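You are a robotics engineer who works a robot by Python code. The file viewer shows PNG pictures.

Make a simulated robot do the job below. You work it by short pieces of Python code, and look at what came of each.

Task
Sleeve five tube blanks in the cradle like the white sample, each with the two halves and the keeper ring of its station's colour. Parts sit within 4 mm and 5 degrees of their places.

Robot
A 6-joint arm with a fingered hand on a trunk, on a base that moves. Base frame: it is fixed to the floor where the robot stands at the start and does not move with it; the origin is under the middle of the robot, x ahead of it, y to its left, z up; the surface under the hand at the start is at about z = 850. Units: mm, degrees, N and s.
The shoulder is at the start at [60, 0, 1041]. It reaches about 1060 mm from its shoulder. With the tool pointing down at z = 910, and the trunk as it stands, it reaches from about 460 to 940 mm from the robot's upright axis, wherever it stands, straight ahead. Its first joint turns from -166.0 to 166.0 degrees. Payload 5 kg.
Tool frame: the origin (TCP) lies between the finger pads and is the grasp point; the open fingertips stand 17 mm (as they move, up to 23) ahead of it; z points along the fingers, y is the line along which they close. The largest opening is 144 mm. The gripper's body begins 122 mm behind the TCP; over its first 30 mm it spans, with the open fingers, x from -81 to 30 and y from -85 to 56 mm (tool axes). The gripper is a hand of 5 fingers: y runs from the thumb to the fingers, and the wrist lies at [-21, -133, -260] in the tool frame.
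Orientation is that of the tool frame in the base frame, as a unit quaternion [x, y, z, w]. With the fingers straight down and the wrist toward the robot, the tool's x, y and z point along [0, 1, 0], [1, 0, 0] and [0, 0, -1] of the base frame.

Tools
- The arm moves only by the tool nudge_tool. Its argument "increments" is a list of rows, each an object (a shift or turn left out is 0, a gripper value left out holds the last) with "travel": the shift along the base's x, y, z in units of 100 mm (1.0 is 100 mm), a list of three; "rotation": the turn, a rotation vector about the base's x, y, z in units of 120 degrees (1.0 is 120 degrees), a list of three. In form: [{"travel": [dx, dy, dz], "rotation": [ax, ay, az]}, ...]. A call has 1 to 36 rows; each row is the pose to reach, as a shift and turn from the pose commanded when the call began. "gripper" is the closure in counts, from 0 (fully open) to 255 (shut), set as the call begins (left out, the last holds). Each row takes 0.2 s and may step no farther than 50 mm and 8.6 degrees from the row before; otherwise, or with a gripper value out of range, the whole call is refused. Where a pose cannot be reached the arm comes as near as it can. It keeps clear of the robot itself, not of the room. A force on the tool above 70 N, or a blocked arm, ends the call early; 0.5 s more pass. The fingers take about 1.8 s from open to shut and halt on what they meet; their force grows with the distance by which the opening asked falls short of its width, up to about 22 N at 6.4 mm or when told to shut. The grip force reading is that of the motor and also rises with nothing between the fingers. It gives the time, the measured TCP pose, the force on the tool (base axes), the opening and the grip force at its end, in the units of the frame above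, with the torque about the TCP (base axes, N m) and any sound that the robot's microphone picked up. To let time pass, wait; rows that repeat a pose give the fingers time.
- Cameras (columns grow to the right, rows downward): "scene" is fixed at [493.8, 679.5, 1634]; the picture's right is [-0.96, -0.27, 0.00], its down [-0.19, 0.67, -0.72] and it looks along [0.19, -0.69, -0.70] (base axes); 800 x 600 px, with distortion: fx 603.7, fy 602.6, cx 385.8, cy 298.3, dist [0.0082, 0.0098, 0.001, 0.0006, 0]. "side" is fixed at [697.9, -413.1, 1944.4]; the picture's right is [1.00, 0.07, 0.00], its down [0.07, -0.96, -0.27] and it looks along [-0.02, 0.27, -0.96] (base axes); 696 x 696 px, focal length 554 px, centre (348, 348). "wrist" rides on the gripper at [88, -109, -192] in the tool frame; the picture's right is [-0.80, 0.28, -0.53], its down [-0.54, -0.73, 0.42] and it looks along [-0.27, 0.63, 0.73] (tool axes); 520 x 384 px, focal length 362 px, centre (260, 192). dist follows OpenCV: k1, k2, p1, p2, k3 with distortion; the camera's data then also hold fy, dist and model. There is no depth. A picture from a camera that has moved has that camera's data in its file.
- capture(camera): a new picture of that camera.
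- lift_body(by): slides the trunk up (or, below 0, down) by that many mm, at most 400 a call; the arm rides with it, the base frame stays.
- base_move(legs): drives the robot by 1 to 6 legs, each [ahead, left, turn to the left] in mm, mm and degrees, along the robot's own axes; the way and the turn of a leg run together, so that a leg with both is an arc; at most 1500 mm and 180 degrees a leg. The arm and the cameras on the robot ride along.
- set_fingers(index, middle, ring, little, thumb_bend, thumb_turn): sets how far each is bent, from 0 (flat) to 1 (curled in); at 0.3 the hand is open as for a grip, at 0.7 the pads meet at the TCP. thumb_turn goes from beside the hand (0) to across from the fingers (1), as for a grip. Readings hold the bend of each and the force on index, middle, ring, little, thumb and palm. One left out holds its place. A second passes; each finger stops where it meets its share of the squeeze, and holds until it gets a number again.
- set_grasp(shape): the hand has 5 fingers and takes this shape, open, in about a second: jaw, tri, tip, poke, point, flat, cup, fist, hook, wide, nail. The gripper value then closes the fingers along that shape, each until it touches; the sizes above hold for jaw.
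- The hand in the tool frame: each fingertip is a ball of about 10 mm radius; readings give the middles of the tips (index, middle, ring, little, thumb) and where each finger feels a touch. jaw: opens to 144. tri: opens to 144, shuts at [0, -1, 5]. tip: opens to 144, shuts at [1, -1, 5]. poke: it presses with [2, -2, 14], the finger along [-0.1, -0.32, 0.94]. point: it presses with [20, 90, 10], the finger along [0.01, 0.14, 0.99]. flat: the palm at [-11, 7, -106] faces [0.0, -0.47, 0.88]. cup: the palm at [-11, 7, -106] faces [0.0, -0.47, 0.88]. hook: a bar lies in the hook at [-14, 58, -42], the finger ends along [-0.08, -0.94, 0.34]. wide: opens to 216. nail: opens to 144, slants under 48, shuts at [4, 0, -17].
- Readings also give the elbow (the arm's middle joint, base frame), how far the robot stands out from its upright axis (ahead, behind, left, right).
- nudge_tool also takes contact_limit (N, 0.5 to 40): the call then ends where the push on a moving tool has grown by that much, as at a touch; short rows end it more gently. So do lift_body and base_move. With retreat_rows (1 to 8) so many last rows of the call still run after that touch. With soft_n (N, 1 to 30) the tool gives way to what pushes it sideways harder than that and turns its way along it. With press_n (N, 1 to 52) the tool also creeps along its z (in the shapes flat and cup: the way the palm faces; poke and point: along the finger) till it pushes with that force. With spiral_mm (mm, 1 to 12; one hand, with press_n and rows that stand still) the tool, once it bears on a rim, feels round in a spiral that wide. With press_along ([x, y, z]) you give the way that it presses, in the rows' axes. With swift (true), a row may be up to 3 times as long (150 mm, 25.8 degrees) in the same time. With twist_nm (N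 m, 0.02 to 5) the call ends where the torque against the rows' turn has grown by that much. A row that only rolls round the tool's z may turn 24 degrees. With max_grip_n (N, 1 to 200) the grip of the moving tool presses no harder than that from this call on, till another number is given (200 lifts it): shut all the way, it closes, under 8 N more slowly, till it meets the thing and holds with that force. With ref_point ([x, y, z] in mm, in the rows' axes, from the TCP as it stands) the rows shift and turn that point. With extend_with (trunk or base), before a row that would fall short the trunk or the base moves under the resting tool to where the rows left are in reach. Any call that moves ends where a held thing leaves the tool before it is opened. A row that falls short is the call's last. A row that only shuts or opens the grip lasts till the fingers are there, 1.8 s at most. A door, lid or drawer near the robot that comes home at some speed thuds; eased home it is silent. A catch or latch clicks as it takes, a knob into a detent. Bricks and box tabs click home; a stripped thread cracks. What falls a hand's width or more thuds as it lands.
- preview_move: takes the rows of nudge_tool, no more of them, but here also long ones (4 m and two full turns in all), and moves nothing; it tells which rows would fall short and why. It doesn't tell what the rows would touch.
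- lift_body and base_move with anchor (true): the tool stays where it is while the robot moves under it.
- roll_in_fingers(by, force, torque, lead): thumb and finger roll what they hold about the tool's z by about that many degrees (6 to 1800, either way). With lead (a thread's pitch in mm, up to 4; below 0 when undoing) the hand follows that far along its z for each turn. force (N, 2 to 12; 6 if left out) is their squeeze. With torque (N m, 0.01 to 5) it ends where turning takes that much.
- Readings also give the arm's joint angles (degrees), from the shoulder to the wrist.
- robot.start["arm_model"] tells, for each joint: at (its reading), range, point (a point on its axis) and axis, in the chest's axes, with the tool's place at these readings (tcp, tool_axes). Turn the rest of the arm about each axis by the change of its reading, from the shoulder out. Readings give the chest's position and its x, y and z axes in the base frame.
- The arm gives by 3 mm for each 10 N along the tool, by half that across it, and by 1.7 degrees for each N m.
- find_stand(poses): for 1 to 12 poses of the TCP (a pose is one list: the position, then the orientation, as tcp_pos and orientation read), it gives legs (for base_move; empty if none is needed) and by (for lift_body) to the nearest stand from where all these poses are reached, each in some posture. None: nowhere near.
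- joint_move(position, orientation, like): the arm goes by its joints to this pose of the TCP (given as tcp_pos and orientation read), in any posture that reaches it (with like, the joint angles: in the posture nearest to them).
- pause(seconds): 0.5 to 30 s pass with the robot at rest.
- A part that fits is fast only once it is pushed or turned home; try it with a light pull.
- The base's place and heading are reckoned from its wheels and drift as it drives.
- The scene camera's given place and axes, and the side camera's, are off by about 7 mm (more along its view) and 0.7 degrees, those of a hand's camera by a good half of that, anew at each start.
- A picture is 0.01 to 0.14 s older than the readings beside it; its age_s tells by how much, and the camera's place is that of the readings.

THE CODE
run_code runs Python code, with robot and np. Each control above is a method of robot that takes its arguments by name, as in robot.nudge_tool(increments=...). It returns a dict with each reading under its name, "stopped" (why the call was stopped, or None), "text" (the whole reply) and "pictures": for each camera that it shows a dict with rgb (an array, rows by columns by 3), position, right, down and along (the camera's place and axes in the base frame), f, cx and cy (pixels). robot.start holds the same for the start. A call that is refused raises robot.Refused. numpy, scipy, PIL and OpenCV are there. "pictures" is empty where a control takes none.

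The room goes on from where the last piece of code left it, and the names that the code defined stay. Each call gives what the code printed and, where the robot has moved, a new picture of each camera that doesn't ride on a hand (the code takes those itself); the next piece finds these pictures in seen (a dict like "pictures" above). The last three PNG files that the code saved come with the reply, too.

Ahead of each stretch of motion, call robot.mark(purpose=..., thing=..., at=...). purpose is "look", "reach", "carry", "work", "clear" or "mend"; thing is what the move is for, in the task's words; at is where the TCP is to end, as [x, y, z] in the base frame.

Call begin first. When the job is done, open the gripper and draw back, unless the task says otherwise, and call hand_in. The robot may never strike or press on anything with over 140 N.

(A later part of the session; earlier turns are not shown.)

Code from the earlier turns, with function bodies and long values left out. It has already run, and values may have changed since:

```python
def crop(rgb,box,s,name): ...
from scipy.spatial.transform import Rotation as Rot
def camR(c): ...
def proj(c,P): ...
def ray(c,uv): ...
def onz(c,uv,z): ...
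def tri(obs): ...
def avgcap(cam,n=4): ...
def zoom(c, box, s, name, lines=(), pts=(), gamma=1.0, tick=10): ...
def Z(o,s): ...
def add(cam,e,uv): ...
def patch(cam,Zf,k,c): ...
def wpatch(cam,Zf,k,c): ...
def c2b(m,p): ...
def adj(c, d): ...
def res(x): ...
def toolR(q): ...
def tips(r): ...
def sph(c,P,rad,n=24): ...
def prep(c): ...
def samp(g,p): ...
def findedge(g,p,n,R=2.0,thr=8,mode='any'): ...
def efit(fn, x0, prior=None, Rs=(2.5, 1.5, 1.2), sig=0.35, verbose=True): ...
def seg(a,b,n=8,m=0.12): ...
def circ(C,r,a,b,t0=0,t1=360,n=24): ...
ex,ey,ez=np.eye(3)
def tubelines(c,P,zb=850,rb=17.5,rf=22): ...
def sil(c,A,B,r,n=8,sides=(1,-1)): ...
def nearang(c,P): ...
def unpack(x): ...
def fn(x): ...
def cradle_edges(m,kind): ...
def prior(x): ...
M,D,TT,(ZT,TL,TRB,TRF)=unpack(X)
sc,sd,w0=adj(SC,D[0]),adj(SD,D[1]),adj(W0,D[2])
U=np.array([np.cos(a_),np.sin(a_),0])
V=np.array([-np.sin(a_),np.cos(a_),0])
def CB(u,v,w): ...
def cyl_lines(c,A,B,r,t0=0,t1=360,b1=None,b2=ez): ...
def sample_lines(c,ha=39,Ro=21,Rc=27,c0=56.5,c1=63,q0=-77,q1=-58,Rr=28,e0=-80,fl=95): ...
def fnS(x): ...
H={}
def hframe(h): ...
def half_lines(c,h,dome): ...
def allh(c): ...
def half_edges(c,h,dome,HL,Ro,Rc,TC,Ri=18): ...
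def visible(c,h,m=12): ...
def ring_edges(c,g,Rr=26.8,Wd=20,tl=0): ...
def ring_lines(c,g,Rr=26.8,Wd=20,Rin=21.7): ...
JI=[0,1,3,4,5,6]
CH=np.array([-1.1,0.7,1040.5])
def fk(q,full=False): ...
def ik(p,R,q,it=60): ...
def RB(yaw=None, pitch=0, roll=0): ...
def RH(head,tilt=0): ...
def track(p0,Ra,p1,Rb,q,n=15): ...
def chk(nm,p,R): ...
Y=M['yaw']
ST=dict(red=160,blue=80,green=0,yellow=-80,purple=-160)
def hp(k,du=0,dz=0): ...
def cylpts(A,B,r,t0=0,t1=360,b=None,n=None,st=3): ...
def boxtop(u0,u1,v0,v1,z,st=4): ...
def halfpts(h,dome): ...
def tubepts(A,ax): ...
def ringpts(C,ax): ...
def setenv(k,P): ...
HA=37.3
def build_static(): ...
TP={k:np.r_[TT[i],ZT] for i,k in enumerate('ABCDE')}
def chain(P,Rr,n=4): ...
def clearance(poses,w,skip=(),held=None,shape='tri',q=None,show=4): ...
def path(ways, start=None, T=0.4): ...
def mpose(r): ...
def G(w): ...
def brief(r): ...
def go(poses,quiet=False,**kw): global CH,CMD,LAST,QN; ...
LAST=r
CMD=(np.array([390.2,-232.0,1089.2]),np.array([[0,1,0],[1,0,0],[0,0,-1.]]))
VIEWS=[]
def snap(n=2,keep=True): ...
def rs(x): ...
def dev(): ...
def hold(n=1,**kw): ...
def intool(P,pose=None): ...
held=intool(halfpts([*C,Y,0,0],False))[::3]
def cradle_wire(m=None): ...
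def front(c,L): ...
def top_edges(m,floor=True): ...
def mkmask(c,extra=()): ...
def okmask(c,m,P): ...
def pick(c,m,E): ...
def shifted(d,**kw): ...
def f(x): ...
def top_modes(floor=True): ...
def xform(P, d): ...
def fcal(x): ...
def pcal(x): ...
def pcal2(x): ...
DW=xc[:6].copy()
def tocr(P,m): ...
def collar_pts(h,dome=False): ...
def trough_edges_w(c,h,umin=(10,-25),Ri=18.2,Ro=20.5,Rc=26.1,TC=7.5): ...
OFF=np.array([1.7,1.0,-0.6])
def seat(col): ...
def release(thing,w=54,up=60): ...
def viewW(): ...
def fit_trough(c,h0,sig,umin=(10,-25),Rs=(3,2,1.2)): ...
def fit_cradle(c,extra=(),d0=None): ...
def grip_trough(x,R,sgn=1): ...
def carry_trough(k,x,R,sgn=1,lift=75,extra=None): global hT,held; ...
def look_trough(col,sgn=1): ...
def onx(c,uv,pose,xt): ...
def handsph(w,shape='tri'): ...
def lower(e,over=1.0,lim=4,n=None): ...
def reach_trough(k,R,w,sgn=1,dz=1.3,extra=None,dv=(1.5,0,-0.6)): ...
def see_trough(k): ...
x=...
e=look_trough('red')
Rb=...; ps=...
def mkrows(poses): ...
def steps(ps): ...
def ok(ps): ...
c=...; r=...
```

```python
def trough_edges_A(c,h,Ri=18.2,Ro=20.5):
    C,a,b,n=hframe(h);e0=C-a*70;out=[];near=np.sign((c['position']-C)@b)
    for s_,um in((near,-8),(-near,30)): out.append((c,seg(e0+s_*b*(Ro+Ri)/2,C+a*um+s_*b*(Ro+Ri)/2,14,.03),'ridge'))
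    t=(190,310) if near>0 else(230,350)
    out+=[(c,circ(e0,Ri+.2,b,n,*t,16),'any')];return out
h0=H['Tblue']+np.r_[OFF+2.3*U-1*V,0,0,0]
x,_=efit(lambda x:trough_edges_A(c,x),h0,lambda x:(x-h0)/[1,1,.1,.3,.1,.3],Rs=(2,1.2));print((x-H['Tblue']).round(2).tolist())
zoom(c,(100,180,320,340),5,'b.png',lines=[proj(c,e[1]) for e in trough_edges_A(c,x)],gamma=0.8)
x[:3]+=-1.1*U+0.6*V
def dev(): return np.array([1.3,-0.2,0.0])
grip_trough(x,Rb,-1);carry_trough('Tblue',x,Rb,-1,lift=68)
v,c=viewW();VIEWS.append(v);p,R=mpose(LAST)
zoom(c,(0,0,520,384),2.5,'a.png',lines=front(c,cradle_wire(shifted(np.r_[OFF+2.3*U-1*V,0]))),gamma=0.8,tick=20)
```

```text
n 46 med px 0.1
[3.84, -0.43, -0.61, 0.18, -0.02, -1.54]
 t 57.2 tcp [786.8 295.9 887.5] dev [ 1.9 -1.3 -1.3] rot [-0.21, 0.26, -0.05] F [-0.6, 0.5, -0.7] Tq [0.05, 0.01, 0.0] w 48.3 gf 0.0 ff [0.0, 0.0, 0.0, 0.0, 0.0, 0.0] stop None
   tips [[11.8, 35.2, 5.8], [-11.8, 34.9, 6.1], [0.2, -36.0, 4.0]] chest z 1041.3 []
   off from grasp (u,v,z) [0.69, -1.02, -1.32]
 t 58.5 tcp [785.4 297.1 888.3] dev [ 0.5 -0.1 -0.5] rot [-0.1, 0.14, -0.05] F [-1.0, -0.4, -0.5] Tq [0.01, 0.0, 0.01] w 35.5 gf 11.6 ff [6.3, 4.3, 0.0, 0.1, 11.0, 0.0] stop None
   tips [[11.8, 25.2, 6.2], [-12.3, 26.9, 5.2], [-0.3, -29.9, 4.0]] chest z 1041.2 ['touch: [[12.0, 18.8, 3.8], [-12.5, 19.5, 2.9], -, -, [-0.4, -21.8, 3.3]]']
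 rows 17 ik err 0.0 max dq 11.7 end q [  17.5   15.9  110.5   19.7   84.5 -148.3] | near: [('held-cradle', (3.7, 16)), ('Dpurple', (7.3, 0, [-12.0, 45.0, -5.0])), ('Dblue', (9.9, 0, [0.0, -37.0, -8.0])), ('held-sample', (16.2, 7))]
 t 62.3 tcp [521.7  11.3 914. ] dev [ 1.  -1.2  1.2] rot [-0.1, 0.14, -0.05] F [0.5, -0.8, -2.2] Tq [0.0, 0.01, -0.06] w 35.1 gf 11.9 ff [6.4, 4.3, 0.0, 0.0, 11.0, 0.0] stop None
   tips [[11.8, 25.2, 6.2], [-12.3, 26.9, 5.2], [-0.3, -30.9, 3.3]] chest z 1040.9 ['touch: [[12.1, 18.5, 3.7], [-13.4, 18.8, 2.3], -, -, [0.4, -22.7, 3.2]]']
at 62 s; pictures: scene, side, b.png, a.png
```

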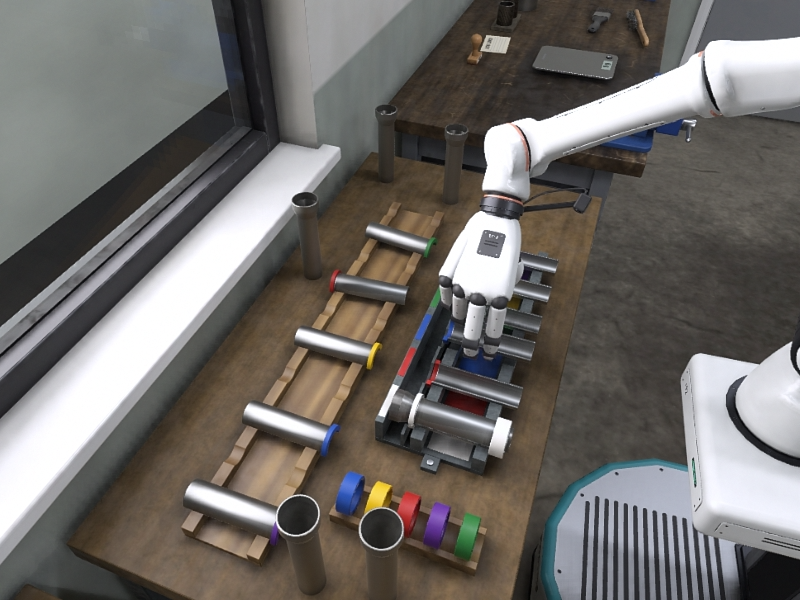

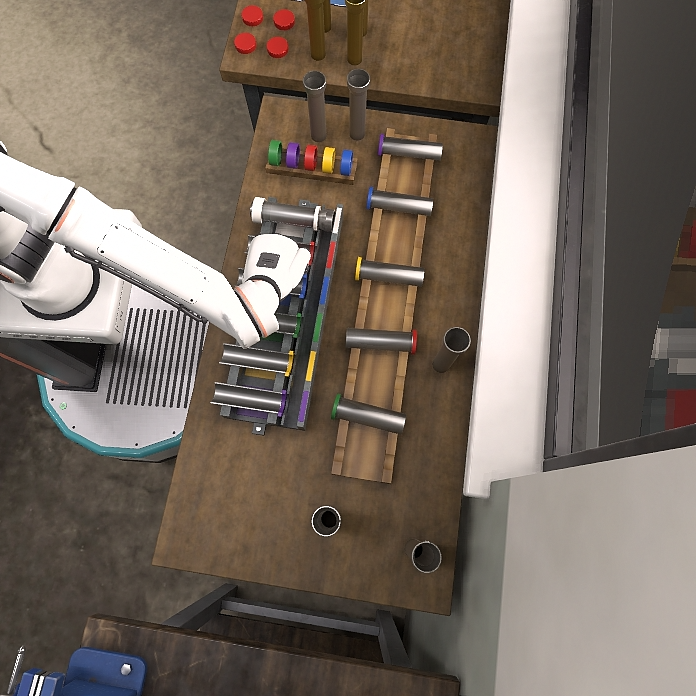

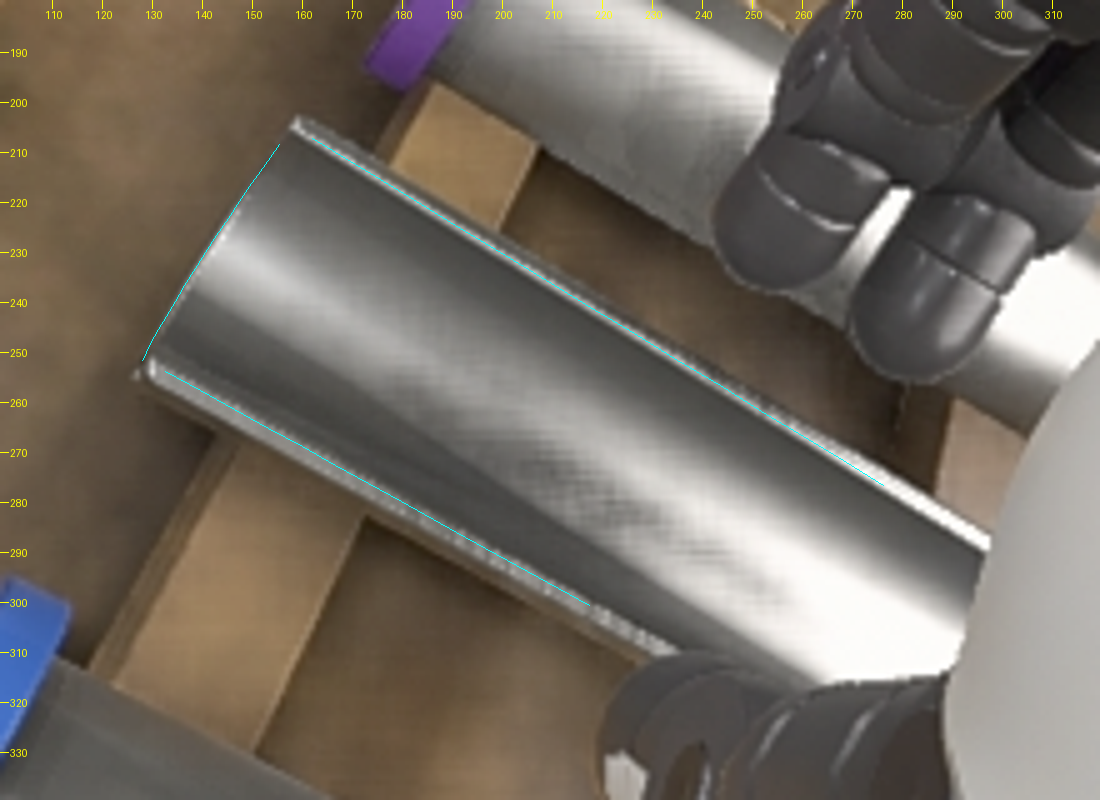

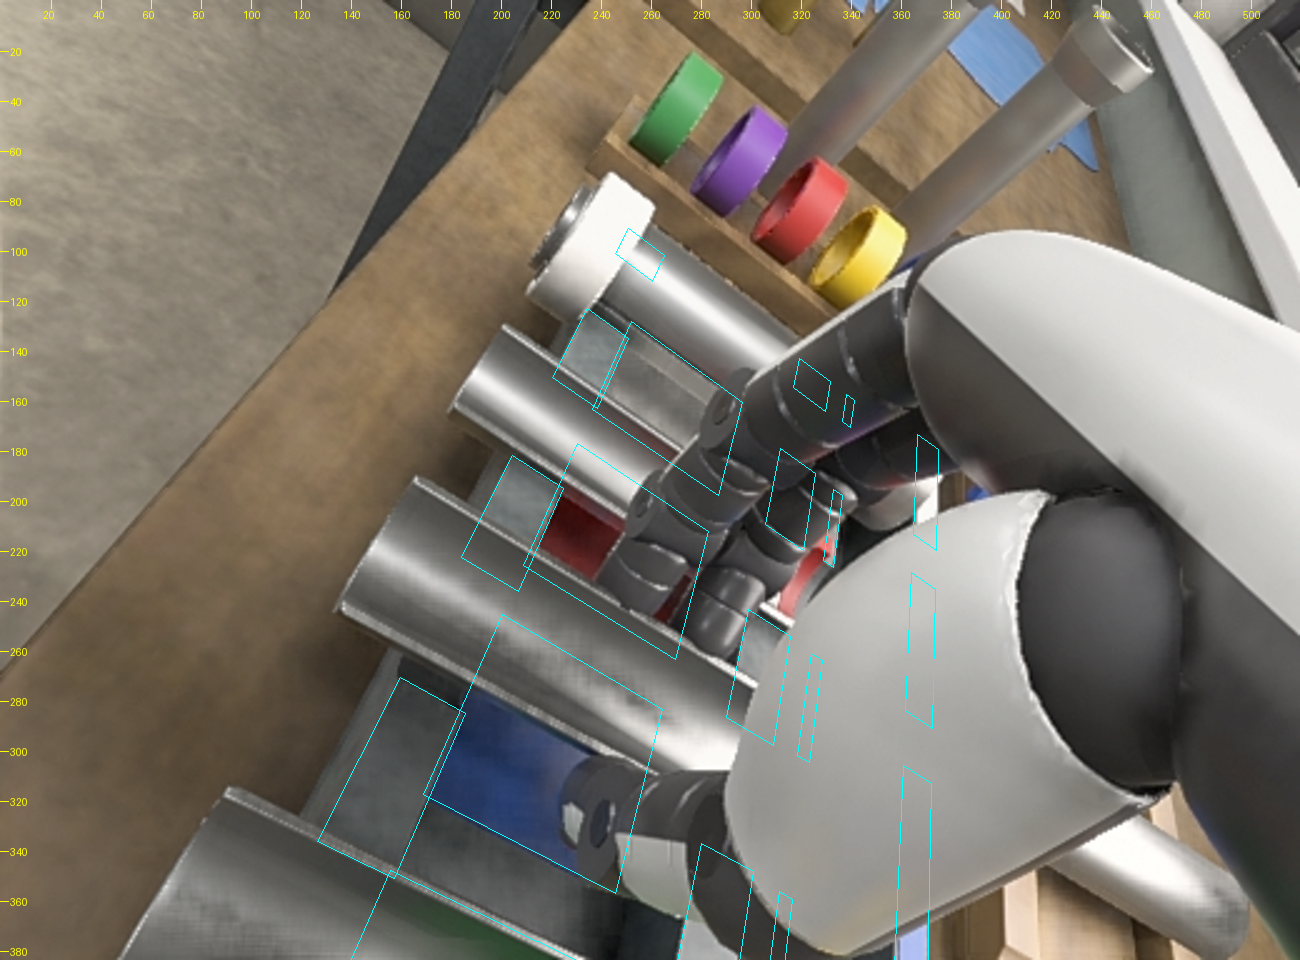

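```python
dA_=np.r_[OFF+2.3*U-1*V,0]
d,L=fit_cradle(c,[held@R.T+p,halfpts(seat('red')+np.r_[dA_[:3],0,0,0],False)[::5],halfpts(seat('green')+np.r_[dA_[:3],0,0,0],False)[::5]],dA_);m=shifted(d);print(d.round(2).tolist())
LL=list(L)
for nm,h0,sg in(('red',seat('red')+np.r_[d[:3],0,0,0],[2,.3,.1,.1,.1,1]),('green',seat('green')+np.r_[d[:3],0,0,0],[2,.3,.1,.1,.1,1]),('blue',np.r_[p+R@(hT+[-1,0,0]),Y,0,0],[2,1,.7,1,.7,1.5])):
    xx,_=efit(lambda x:trough_edges_A(c,x),h0,lambda x:(x-h0)/sg,Rs=(3,2,1.2),verbose=False);print(nm,tocr(xx[:3],m).round(2).tolist(),(xx[3:]-[Y,0,0]).round(2).tolist());LL+=[proj(c,e[1]) for e in trough_edges_A(c,xx)]
zoom(c,(40,110,320,384),4,'a.png',lines=LL,gamma=.8,tick=20)
s2=adj(avgcap('scene',3),D[0]);prep(s2)
hb=np.r_[CB(*tocr(xx[:3],m)),Y,0,0]
zoom(s2,(420,300,545,415),10,'b.png',lines=half_lines(s2,hb,False)+half_lines(s2,seat('red'),False),gamma=.8)
```

```text
[3.32, -0.5, -0.53, -0.1]
red [-7.97, 157.73, 37.29] [0.01, 0.0, 1.35]
green [-6.57, -0.24, 37.29] [-0.11, 0.01, -0.22]
blue [-7.56, 77.61, 52.46] [-0.4, 0.19, 0.16]
at 62 s; pictures: a.png, b.png
```

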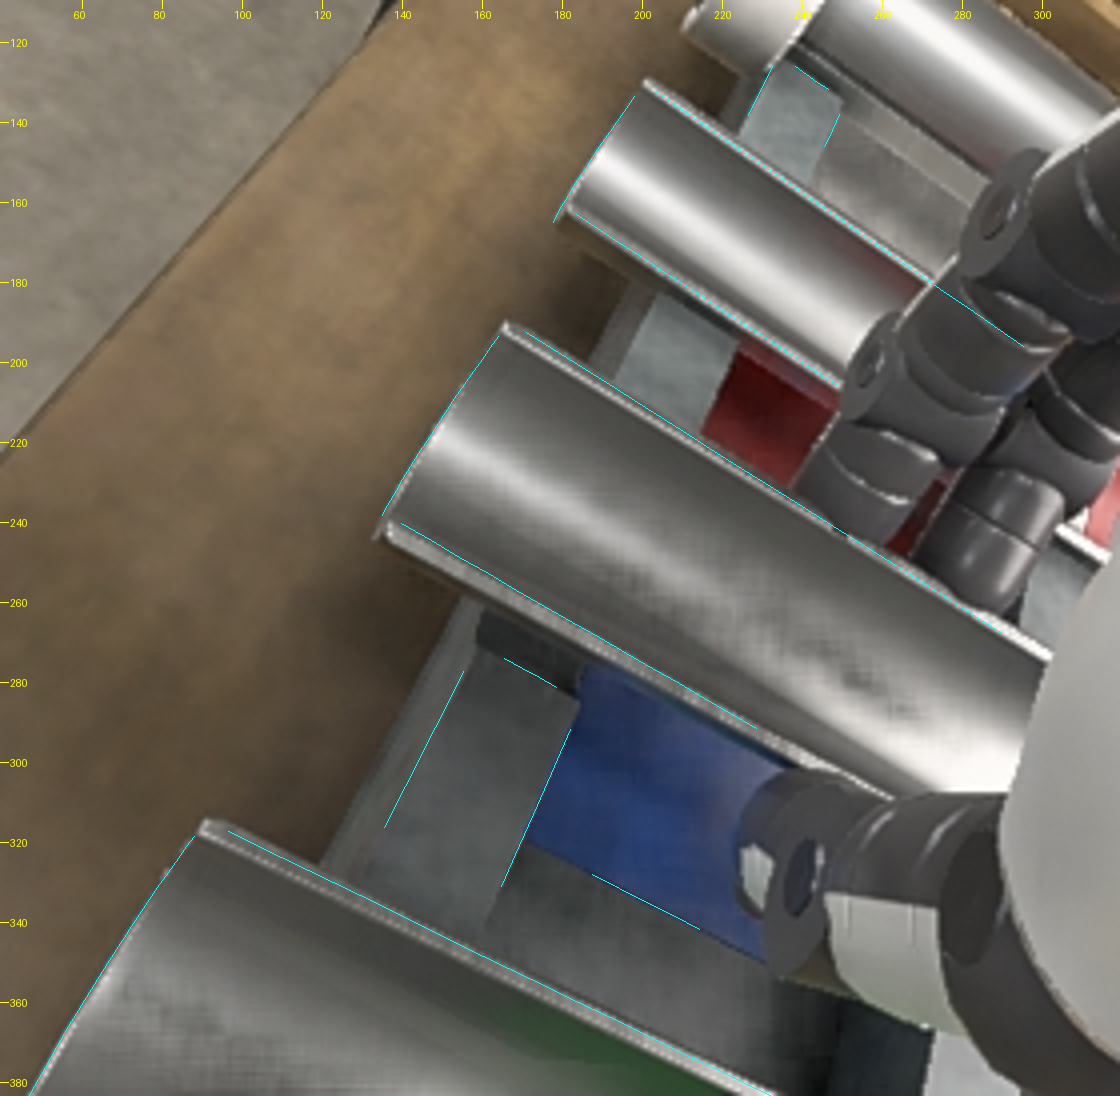

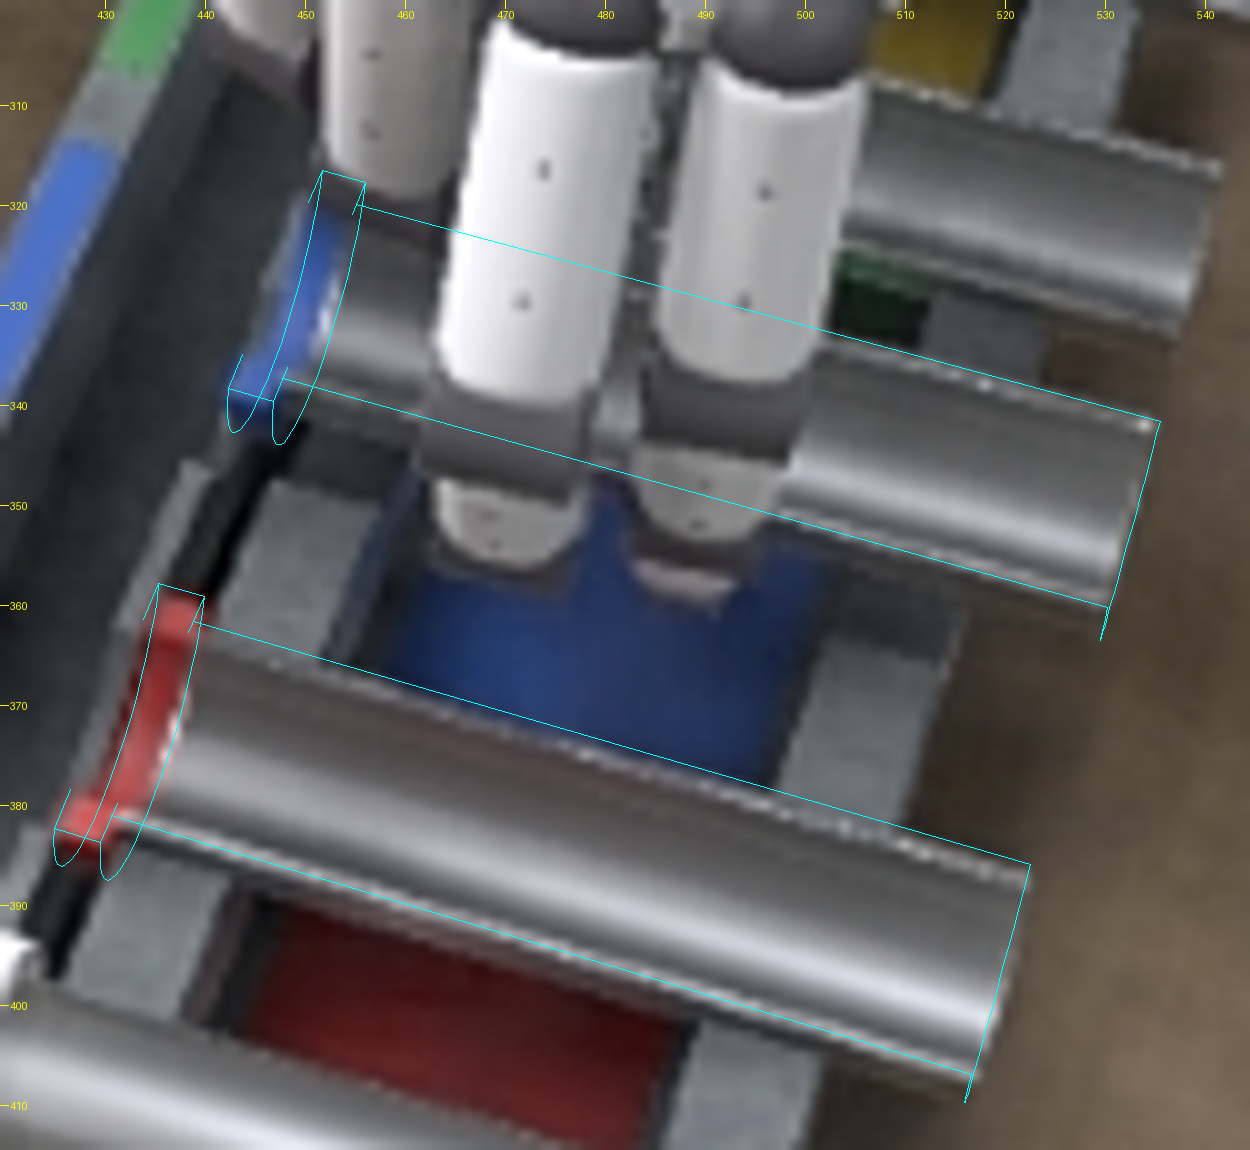

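```python
r=lower([0.2,1.0,-15.0],0.6)
if abs(tocr(mpose(r)[0]-OFF,M)[2]-38.3)<2.2:
    release('blue lower half',w=50);setenv('Tblue',halfpts(seat('blue'),False))
# things on the next table
for nm,uv in(('brass1',(318,53)),('brass2',(355,58)),('cap',(245,43)),('cap',(278,47)),('corner',(220,70))): print(nm,onz(sd,uv,860))
zoom(sd,(200,0,420,130),5,'a.png')
GH=112
for k in 'ABCDE':
    for head in(-50,-35,-20,-5,10,25,40,55):
        R=RH(head,10);p=TP[k]+[0,0,GH]-R@[0,-1,10]
        q,e=track(CB(0,0,200),RB(),p,R,ik(CB(0,0,200),RB(),[-8,10,110,-62,85,95])[0],25)
        if e<1:
            print(k,head,end=' ');clearance([(p,R)],60,skip=('tube'+k,)+(('tubeB',) if k=='A' else('tubeD',) if k=='E' else()),q=q,show=2)
```

```text
t 63.5 tcp [522.   12.4 897.8] dev [ 1.  -1.   0.6] rot [0.14, 0.37, -0.15] F [-0.2, 1.2, -1.9] Tq [0.01, 0.04, -0.06] w 35.1 gf 12.2 ff [6.9, 4.3, 0.0, 0.0, 10.7, 0.0] stop None
   tips [[11.8, 25.2, 6.2], [-12.3, 26.9, 5.2], [0.1, -30.8, 4.1]] chest z 1040.9 ['touch: [[12.8, 18.9, 4.1], [-12.8, 19.1, 2.8], -, -, [0.3, -22.5, 3.1]]']
   tcp in cradle [-0.22, 80.72, 37.52]
 t 65.0 tcp [522.   12.2 898.1] dev [ 1.  -1.2  0.9] rot [-0.1, 0.15, -0.17] F [-0.2, 0.0, -0.5] Tq [0.02, 0.02, 0.0] w 50.2 gf 0.0 ff [0.0, 0.2, 0.0, 0.0, 0.0, 0.1] stop None
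   tips [[13.0, 35.4, 4.6], [-13.1, 35.1, 6.3], [0.2, -36.9, 4.2]] chest z 1040.9 []
brass1 [557.8 630.5 860. ]
brass2 [648.  621.5 860. ]
cap [378.2 648.7 860. ]
cap [459.5 642.  860. ]
corner [327.8 565.4 860. ]
A -20  rows 1 ik err 0.0 max dq 0 end q [ -57.9   73.7   37.8 -128.   142.2  144.7] | near: [('Ryellow', (46.9, 0, [-12.0, 60.0, -10.0])), ('Rred', (48.4, 0, [-10.0, 79.0, -49.0]))]
B -20  rows 1 ik err 0.0 max dq 0 end q [ -63.6   61.    61.9 -121.8  143.6  156.9] | near: [('Rpurple', (36.7, 0, [-12.0, 60.0, -10.0])), ('Rgreen', (39.4, 0, [-11.0, 74.0, -39.0]))]
C -50  rows 1 ik err 0.0 max dq 0 end q [ -12.8   78.1   29.6 -120.1  120.   152.1] | near: [('Dred', (8.8, 0, [-64.0, 27.0, -66.0])), ('wall', (18.1, 0, [0.0, -41.0, 4.0]))]
C 40  rows 1 ik err 0.0 max dq 0 end q [ 20.7  41.5  99.1 -18.1 -54.5 118.6] | near: [('Dgreen', (11.8, 0, [-61.0, 34.0, -122.0])), ('wall', (14.5, 0, [13.0, 54.0, -10.0]))]
C 55  rows 1 ik err 0.0 max dq 0 end q [ 26.2  48.2  86.3 103.8  61.5 -74.2] | near: [('wall', (0.7, 0, [-12.0, 65.0, -20.0])), ('Dgreen', (12.3, 0, [-61.0, 10.0, -134.0]))]
D 25  rows 1 ik err 0.0 max dq 0 end q [ 55.   38.8 104.1 108.5  66.4 -84.9] | near: [('table', (51.4, 0, [-64.0, 27.0, -66.0])), ('rack', (92.0, 0, [0.0, -41.0, 4.0]))]
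D 40  rows 1 ik err 0.0 max dq 0 end q [ 58.6  47.   88.5  84.4  75.9 -74.4] | near: [('table', (51.2, 0, [-64.0, 27.0, -66.0])), ('rack', (96.6, 0, [0.0, -41.0, 4.0]))]
D 55  rows 1 ik err 0.0 max dq 0 end q [ 59.8  58.2  67.2  64.4  89.5 -67. ] | near: [('table', (51.3, 0, [-64.0, 27.0, -66.0])), ('tubeE', (95.8, 0, [13.0, 54.0, -10.0]))]
E 25  rows 1 ik err 0.0 max dq 0 end q [ 45.8  56.5  70.5 112.6  48.8 -67.7] | near: [('table', (51.3, 0, [-64.0, 27.0, -66.0])), ('wall', (73.4, 0, [12.0, 39.0, 6.0]))]
E 40  rows 1 ik err 0.0 max dq 0 end q [ 49.6  69.1  46.5  83.4  61.5 -48.9] | near: [('table', (51.3, 0, [-64.0, 27.0, -66.0])), ('wall', (63.8, 0, [-12.0, 60.0, -10.0]))]
at 65 s; pictures: scene, side, a.png
```

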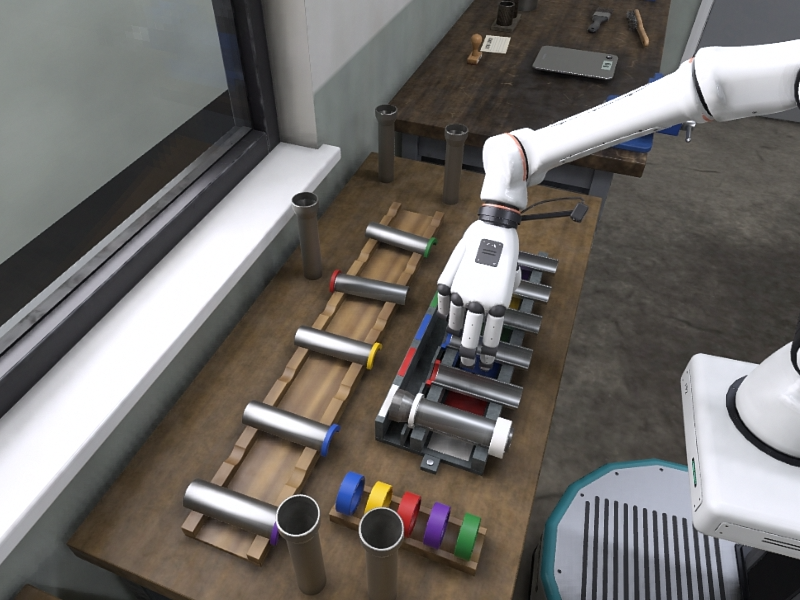

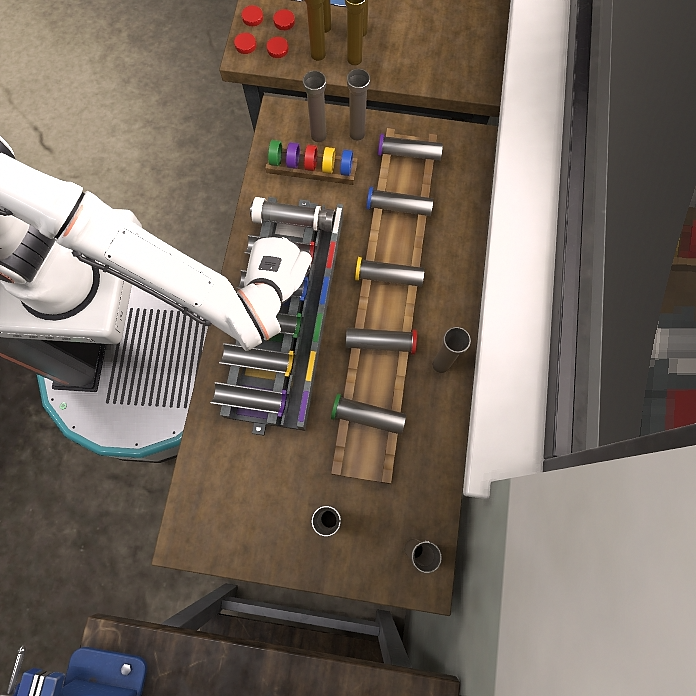

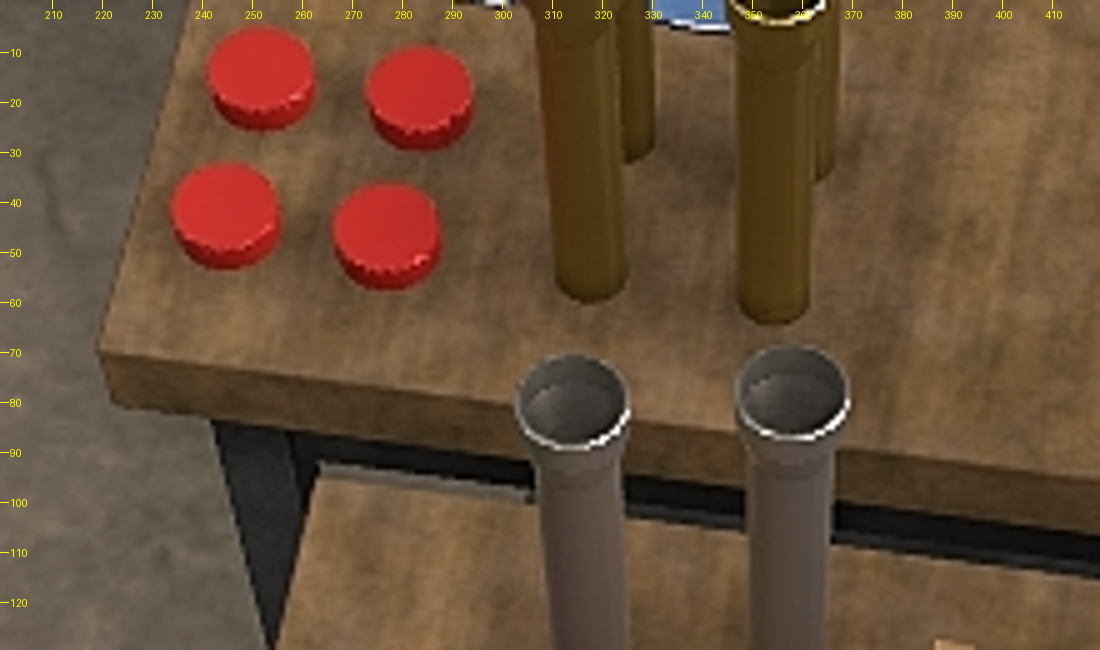

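```python
cw=adj(VIEWS[-2],DW);Zq=Z((0,0),2.5)
n1=np.cross(ray(sd,(220,70)),ray(sd,(420,95.5)))
for uv in(Zq(490,148),Zq(770,355),Zq(245,0)):
    d=ray(cw,uv);t=((sd['position']-cw['position'])@n1)/(d@n1);print('next table edge',cw['position']+t*d)
def iks(p,R):
    out=[]
    wr=p+R@[-21,-133,-260];j1=-np.degrees(np.arctan2(wr[1],wr[0]-60))
    for j5 in(-120,-40,40,120):
        for j6 in(60,-60):
            for j7 in(-100,0,100):
                q,e=ik(p,R,[j1,35,85,j5,j6,j7],80)
                if e<0.2 and not any(np.abs(q-o).max()<2 for o in out): out.append(q)
    return out
for k,heads in(('B',(-5,15,35,55,75)),('A',(15,35,55,75)),('C',(-35,-20,-5,10,25)),('D',(-50,-35,-20,-5,10,25)),('E',(-35,-20,-5,10))):
    for head in heads:
        R=RH(head,10);p=TP[k]+[0,0,GH]-R@[0,-1,10]
        S=iks(p,R);print(k,head,[s_.round().tolist() for s_ in S])
Rp=RB(pitch=-10,roll=-3);print(Rp[:,2])
for col in ST: print(col,[s_.round().tolist() for s_ in iks(CB(33,ST[col],50),Rp)])
```

```text
next table edge [688.7 543.7 848.7]
next table edge [846.7 526.5 852.6]
next table edge [566.1 585.8 812.8]
B -5 [[-65.0, 49.0, 84.0, 149.0, -120.0, 81.0]]
B 15 [[-64.0, 37.0, 108.0, -118.0, 98.0, -162.0], [-64.0, 37.0, 108.0, 122.0, -98.0, 78.0]]
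B 35 [[-59.0, 28.0, 125.0, -137.0, 83.0, -145.0], [-59.0, 28.0, 125.0, 91.0, -83.0, 83.0]]
B 55 [[-46.0, 22.0, 135.0, 52.0, -74.0, 93.0]]
B 75 [[-29.0, 23.0, 135.0, 10.0, -70.0, 107.0], [-29.0, 23.0, 135.0, 151.0, 70.0, -112.0]]
A 15 [[-57.0, 43.0, 96.0, -120.0, 92.0, -164.0], [-57.0, 43.0, 97.0, 114.0, -92.0, 70.0]]
A 35 [[-50.0, 34.0, 114.0, -140.0, 75.0, -145.0], [-50.0, 34.0, 114.0, 82.0, -75.0, 77.0]]
A 55 [[-38.0, 29.0, 122.0, 43.0, -65.0, 90.0]]
A 75 [[-25.0, 30.0, 120.0, 147.0, 62.0, -105.0], [-25.0, 30.0, 120.0, 1.0, -62.0, 109.0]]
C -35 [[-12.0, 58.0, 67.0, 123.0, -97.0, 58.0]]
C -20 [[-9.0, 48.0, 86.0, -124.0, 80.0, -164.0], [-9.0, 48.0, 87.0, 101.0, -80.0, 62.0]]
C -5 [[-3.0, 41.0, 99.0, -140.0, 67.0, -147.0], [-3.0, 41.0, 99.0, 76.0, -67.0, 69.0]]
C 10 [[4.0, 38.0, 106.0, 46.0, -58.0, 82.0]]
C 25 [[13.0, 38.0, 106.0, 13.0, -53.0, 99.0]]
D -50 [[16.0, 41.0, 99.0, -124.0, 86.0, -160.0], [16.0, 41.0, 99.0, 106.0, -86.0, 70.0]]
D -35 [[21.0, 35.0, 112.0, -140.0, 74.0, -146.0], [21.0, 35.0, 112.0, 81.0, -74.0, 76.0]]
D -20 [[30.0, 31.0, 119.0, -164.0, 66.0, -130.0], [30.0, 31.0, 119.0, 52.0, -66.0, 85.0]]
D -5 [[39.0, 30.0, 120.0, 20.0, -61.0, 99.0]]
D 10 [[49.0, 33.0, 115.0, 137.0, 62.0, -99.0], [49.0, 33.0, 115.0, -10.0, -62.0, 114.0]]
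D 25 [[55.0, 39.0, 104.0, 108.0, 66.0, -85.0], [55.0, 39.0, 104.0, -35.0, -66.0, 131.0]]
E -35 [[20.0, 55.0, 73.0, -126.0, 66.0, -163.0], [20.0, 55.0, 73.0, 90.0, -66.0, 53.0]]
E -20 [[26.0, 49.0, 84.0, -146.0, 52.0, -143.0], [26.0, 49.0, 84.0, 61.0, -52.0, 65.0]]
E -5 [[33.0, 48.0, 87.0, 27.0, -44.0, 84.0]]
E 10 [[40.0, 50.0, 83.0, 148.0, 42.0, -91.0], [40.0, 50.0, 83.0, -10.0, -42.0, 111.0]]
[-0.2 -0.  -1. ]
red [[-23.0, 30.0, 90.0, -65.0, 110.0, 88.0]]
blue [[-16.0, 25.0, 97.0, -65.0, 102.0, 87.0]]
green [[-8.0, 21.0, 102.0, -66.0, 95.0, 86.0]]
yellow [[1.0, 20.0, 105.0, -67.0, 89.0, 83.0]]
purple [[10.0, 20.0, 105.0, -68.0, 82.0, 80.0], [10.0, 20.0, 105.0, 160.0, -82.0, -53.0]]
at 65 s; pictures: none, as the robot has not moved
```

```python
setenv('next',np.vstack([boxtop(-240,430,612,900,853,12)]+[tubepts(np.array([x_,y_,850.]),ez) for x_,y_ in((557,637),(648,628))]+[cylpts((x_,y_,850),(x_,y_,875),25) for x_,y_ in((378,648),(459,642))]))
for k,heads,br in(('B',(15,25,35,45,55),0),('A',(25,35,45,55,65),0),('C',(-20,-5,10,25),0),('D',(-20,-5,10),0),('E',(-5,10),0)):
    for head in heads:
        for gh,tl in((112,10),(120,12)):
            R=RH(head,tl);p=TP[k]+[0,0,gh]-R@[0,-1,10]
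            S=[s_ for s_ in iks(p,R) if s_[4]<0]
            print(k,head,gh,end=' ');clearance([(p,R)],66,skip=('tube'+k,)+(('tubeB',) if k=='A' else('tubeD',) if k=='E' else()),q=S[0],show=2)
```

```text
B 15 112  rows 1 ik err 0.0 max dq 0 end q [-64.4  37.  107.6 122.  -98.1  78.1] | near: [('Rgreen', (-5.5, 0, [-65.0, 30.0, -89.0])), ('Rpurple', (13.4, 0, [-64.0, 27.0, -66.0]))]
B 15 120  rows 1 ik err 0.0 max dq 0 end q [-64.3  34.9 107.8 122.7 -96.6  74.2] | near: [('Rgreen', (4.3, 0, [-65.0, 30.0, -89.0])), ('Rpurple', (18.9, 0, [-64.0, 27.0, -66.0]))]
B 25 112  rows 1 ik err 0.0 max dq 0 end q [-62.2  32.  117.2 107.3 -89.8  79.6] | near: [('Rgreen', (-11.6, 0, [-66.0, 32.0, -100.0])), ('Rpurple', (-0.1, 0, [-64.0, 27.0, -66.0]))]
B 25 120  rows 1 ik err 0.0 max dq 0 end q [-62.2  29.7 117.3 108.1 -87.7  75.2] | near: [('Rgreen', (-0.4, 0, [-65.0, 30.0, -89.0])), ('Rpurple', (6.2, 0, [-64.0, 27.0, -66.0]))]
B 35 112  rows 1 ik err 0.0 max dq 0 end q [-58.5  27.7 125.2  91.  -82.9  82.7] | near: [('Rpurple', (-9.3, 0, [-64.0, 27.0, -66.0])), ('Rgreen', (-8.0, 0, [-66.0, 32.0, -100.0]))]
B 35 120  rows 1 ik err 0.0 max dq 0 end q [-58.4  25.3 125.3  91.6 -80.1  77.9] | near: [('Rpurple', (-1.7, 0, [-64.0, 27.0, -66.0])), ('Rgreen', (1.4, 0, [-65.0, 30.0, -89.0]))]
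B 45 112  rows 1 ik err 0.0 max dq 0 end q [-53.   24.5 131.3  72.6 -77.6  87.2] | near: [('Rpurple', (-9.8, 0, [-62.0, 20.0, -66.0])), ('Rgreen', (3.1, 0, [-54.0, -8.0, -82.0]))]
B 45 120  rows 1 ik err 0.0 max dq 0 end q [-52.9  21.8 131.5  73.  -73.9  82.2] | near: [('Rpurple', (-3.1, 0, [-64.0, 27.0, -66.0])), ('Rgreen', (12.5, 0, [-55.0, -6.0, -77.0]))]
B 55 112  rows 1 ik err 0.0 max dq 0 end q [-45.7  22.4 135.2  52.3 -73.7  92.9] | near: [('Rpurple', (-9.0, 0, [-61.0, 14.0, -66.0])), ('Rred', (-2.5, 0, [-64.0, 27.0, -66.0]))]
B 55 120  rows 1 ik err 0.0 max dq 0 end q [-45.7  19.6 135.4  52.2 -69.1  88.2] | near: [('Rpurple', (0.0, 0, [-62.0, 20.0, -66.0])), ('Rred', (0.8, 0, [-64.0, 27.0, -66.0]))]
A 25 112  rows 1 ik err 0.0 max dq 0 end q [-54.1  37.7 106.3  99.2 -82.8  72.7] | near: [('Rred', (-9.3, 0, [-61.0, 34.0, -122.0])), ('Rpurple', (-8.0, 0, [-61.0, 22.0, -128.0]))]
A 25 120  rows 1 ik err 0.0 max dq 0 end q [-54.1  35.7 106.4 100.2 -80.7  68.3] | near: [('Rred', (2.4, 0, [-66.0, 34.0, -112.0])), ('Rpurple', (4.2, 0, [-61.0, 22.0, -128.0]))]
A 35 112  rows 1 ik err 0.0 max dq 0 end q [-50.1  33.6 114.   82.2 -75.4  76.8] | near: [('Rred', (-10.7, 0, [-66.0, 34.0, -112.0])), ('Rpurple', (-8.1, 0, [-61.0, -3.0, -139.0]))]
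A 35 120  rows 1 ik err 0.0 max dq 0 end q [-50.1  31.5 114.1  83.2 -72.6  72.2] | near: [('Rred', (1.7, 0, [-66.0, 32.0, -100.0])), ('Ryellow', (2.0, 0, [-65.0, 30.0, -89.0]))]
A 45 112  rows 1 ik err 0.0 max dq 0 end q [-44.8  30.7 119.5  63.3 -69.6  82.7] | near: [('Ryellow', (-11.5, 0, [-65.0, 30.0, -89.0])), ('Rpurple', (-6.0, 0, [-61.0, -15.0, -145.0]))]
A 45 120  rows 1 ik err 0.0 max dq 0 end q [-44.8  28.5 119.6  64.  -66.   78. ] | near: [('Ryellow', (-0.8, 0, [-65.0, 30.0, -89.0])), ('Rred', (7.0, 0, [-61.0, 10.0, -134.0]))]
A 55 112  rows 1 ik err 0.0 max dq 0 end q [-38.3  29.2 122.4  42.9 -65.4  90. ] | near: [('Rblue', (-8.2, 0, [-64.0, 27.0, -66.0])), ('Ryellow', (-4.6, 0, [-66.0, 32.0, -100.0]))]
A 55 120  rows 1 ik err 0.0 max dq 0 end q [-38.4  26.8 122.6  43.  -61.2  85.9] | near: [('Rblue', (-0.2, 0, [-64.0, 29.0, -78.0])), ('Ryellow', (3.4, 0, [-65.0, 30.0, -89.0]))]
A 65 112  rows 1 ik err 0.0 max dq 0 end q [-31.4  29.1 122.6  21.8 -63.   98.7] | near: [('Rblue', (-10.7, 0, [-65.0, 30.0, -89.0])), ('Ryellow', (2.2, 0, [-55.0, -6.0, -77.0]))]
A 65 120  rows 1 ik err 0.0 max dq 0 end q [-31.5  26.7 122.7  20.9 -58.4  95.6] | near: [('Rblue', (-1.9, 0, [-64.0, 29.0, -78.0])), ('Ryellow', (11.7, 0, [-56.0, -3.0, -72.0]))]
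C -20 112  rows 1 ik err 0.0 max dq 0 end q [ -8.7  48.   86.5 101.3 -79.8  61.8] | near: [('Dred', (11.8, 0, [-61.0, 22.0, -128.0])), ('rack', (28.4, 0, [-64.0, 27.0, -66.0]))]
C -20 120  rows 1 ik err 0.0 max dq 0 end q [ -8.7  46.4  86.6 102.7 -78.2  57.8] | near: [('Dred', (24.8, 0, [-61.0, 22.0, -128.0])), ('wall', (36.7, 0, [0.0, -44.0, 4.0]))]
C -5 112  rows 1 ik err 0.0 max dq 0 end q [ -3.2  41.4  99.2  75.9 -66.7  69.4] | near: [('Dred', (14.9, 0, [-61.0, -15.0, -145.0])), ('rack', (28.3, 0, [-64.0, 27.0, -66.0]))]
C -5 120  rows 1 ik err 0.0 max dq 0 end q [ -3.2  39.6  99.3  77.4 -64.1  64.8] | near: [('Dred', (28.5, 0, [-61.0, -15.0, -145.0])), ('rack', (39.4, 0, [-64.0, 27.0, -66.0]))]
C 10 112  rows 1 ik err 0.0 max dq 0 end q [  4.5  38.  105.7  46.  -57.6  81.6] | near: [('rack', (28.5, 0, [-64.0, 27.0, -66.0])), ('Dred', (30.7, 0, [-53.0, -38.0, -156.0]))]
C 10 120  rows 1 ik err 0.0 max dq 0 end q [  4.5  36.  105.7  46.7 -54.   77.3] | near: [('wall', (32.5, 0, [12.0, 42.0, 6.0])), ('rack', (39.4, 0, [-64.0, 27.0, -66.0]))]
C 25 112  rows 1 ik err 0.0 max dq 0 end q [ 13.1  38.  105.6  13.1 -53.2  98.6] | near: [('Dgreen', (19.7, 0, [-61.0, 34.0, -122.0])), ('wall', (22.2, 0, [12.0, 42.0, 6.0]))]
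C 25 120  rows 1 ik err 0.0 max dq 0 end q [ 13.   36.1 105.7  12.3 -49.2  96. ] | near: [('wall', (22.2, 0, [12.0, 42.0, 6.0])), ('Dgreen', (30.6, 0, [-61.0, 34.0, -122.0]))]
D -20 112  rows 1 ik err 0.0 max dq 0 end q [ 29.5  31.1 118.9  51.9 -65.7  85.4] | near: [('Tpurple', (37.5, 0, [-21.0, -125.0, -249.0])), ('cradle', (45.0, 0, [456.0, -225.0, 989.0]))]
D -20 120  rows 1 ik err 0.0 max dq 0 end q [ 29.5  28.8 119.   52.3 -61.9  81. ] | near: [('Tpurple', (54.4, 0, [-21.0, -125.0, -249.0])), ('cradle', (62.0, 0, [-21.0, -125.0, -249.0]))]
D -5 112  rows 1 ik err 0.0 max dq 0 end q [ 39.4  30.5 119.9  20.3 -61.4  98.6] | near: [('Tpurple', (46.4, 0, [407.0, -286.0, 989.0])), ('cradle', (51.1, 0, [407.0, -286.0, 989.0]))]
D -5 120  rows 1 ik err 0.0 max dq 0 end q [ 39.4  28.2 120.1  19.4 -57.   95.6] | near: [('Tpurple', (62.1, 0, [408.0, -286.0, 1006.0])), ('table', (62.4, 0, [-64.0, 27.0, -66.0]))]
D 10 112  rows 1 ik err 0.0 max dq 0 end q [ 48.5  33.2 114.8 -10.1 -61.6 114.4] | near: [('table', (51.4, 0, [-64.0, 27.0, -66.0])), ('rack', (87.9, 0, [0.0, -44.0, 4.0]))]
D 10 120  rows 1 ik err 0.0 max dq 0 end q [ 48.4  31.  115.  -12.2 -57.5 113.3] | near: [('table', (62.3, 0, [-64.0, 27.0, -66.0])), ('rack', (95.5, 0, [0.0, -44.0, 4.0]))]
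E -5 112  rows 1 ik err 0.0 max dq 0 end q [ 32.9  47.7  87.2  26.8 -44.   84.4] | near: [('cradle', (48.5, 0, [568.0, -330.0, 989.0])), ('table', (51.5, 0, [-64.0, 27.0, -66.0]))]
E -5 120  rows 1 ik err 0.0 max dq 0 end q [ 32.9  46.   87.3  27.4 -40.4  80.7] | near: [('table', (62.5, 0, [-64.0, 27.0, -66.0])), ('cradle', (63.2, 0, [569.0, -330.0, 1006.0]))]
E 10 112  rows 1 ik err 0.0 max dq 0 end q [ 40.1  50.   82.8 -10.3 -42.5 110.6] | near: [('table', (51.5, 0, [-64.0, 27.0, -66.0])), ('wall', (82.4, 0, [12.0, 42.0, 6.0]))]
E 10 120  rows 1 ik err 0.0 max dq 0 end q [ 40.   48.3  83.  -12.5 -38.9 109.7] | near: [('table', (62.5, 0, [-64.0, 27.0, -66.0])), ('wall', (82.1, 0, [12.0, 42.0, 6.0]))]
at 65 s; pictures: none, as the robot has not moved
```

```python
print([v['tcp'][0] for v in VIEWS])
cr=adj(VIEWS[5],DW);mr=shifted([2.71,0.93,-0.72,0.06])
def SL(c,m,items,v=240,t=(0,180)):
    L=[]
    for u,r_,col in items: L.append((proj(c,c2b(m,circ((u,v,HA),r_,ey,ez,*t,40))),col))
    return L
cy,rd,gr=(0,255,255),(255,0,0),(0,255,0)
zoom(cr,(0,260,150,384),8,'a.png',lines=SL(cr,mr,[(56,26,rd),(63.5,26,rd),(66,17.6,cy),(81,23.5,gr),(95,23.5,gr)]),gamma=.7)
ca=adj(VIEWS[7],DW);ma=shifted([3.32-1.5,-0.5-3.2,-0.53,-0.1])
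zoom(ca,(195,55,295,145),12,'b.png',lines=SL(ca,ma,[(-55.3,26.7,rd),(-75.3,26.7,rd),(-76.5,20.6,cy),(-79.5,17.6,gr)],t=(0,360)),gamma=1)
cb=adj(VIEWS[6],DW)
zoom(cb,(0,85,110,225),8,'c.png',gamma=1)
```

```text
[array([ 727.3, -324.8,  940.5]), array([ 728.2, -325.4,  889.1]), array([ 507.6, -148. ,  921.7]), array([ 500.8, -228.4,  913.9]), array([513.4, -69.6, 913.6]), array([529.7,  89.1, 914.2]), array([785.1, 298. , 904.6]), array([521.7,  11.3, 914. ])]
at 65 s; pictures: a.png, b.png, c.png
```

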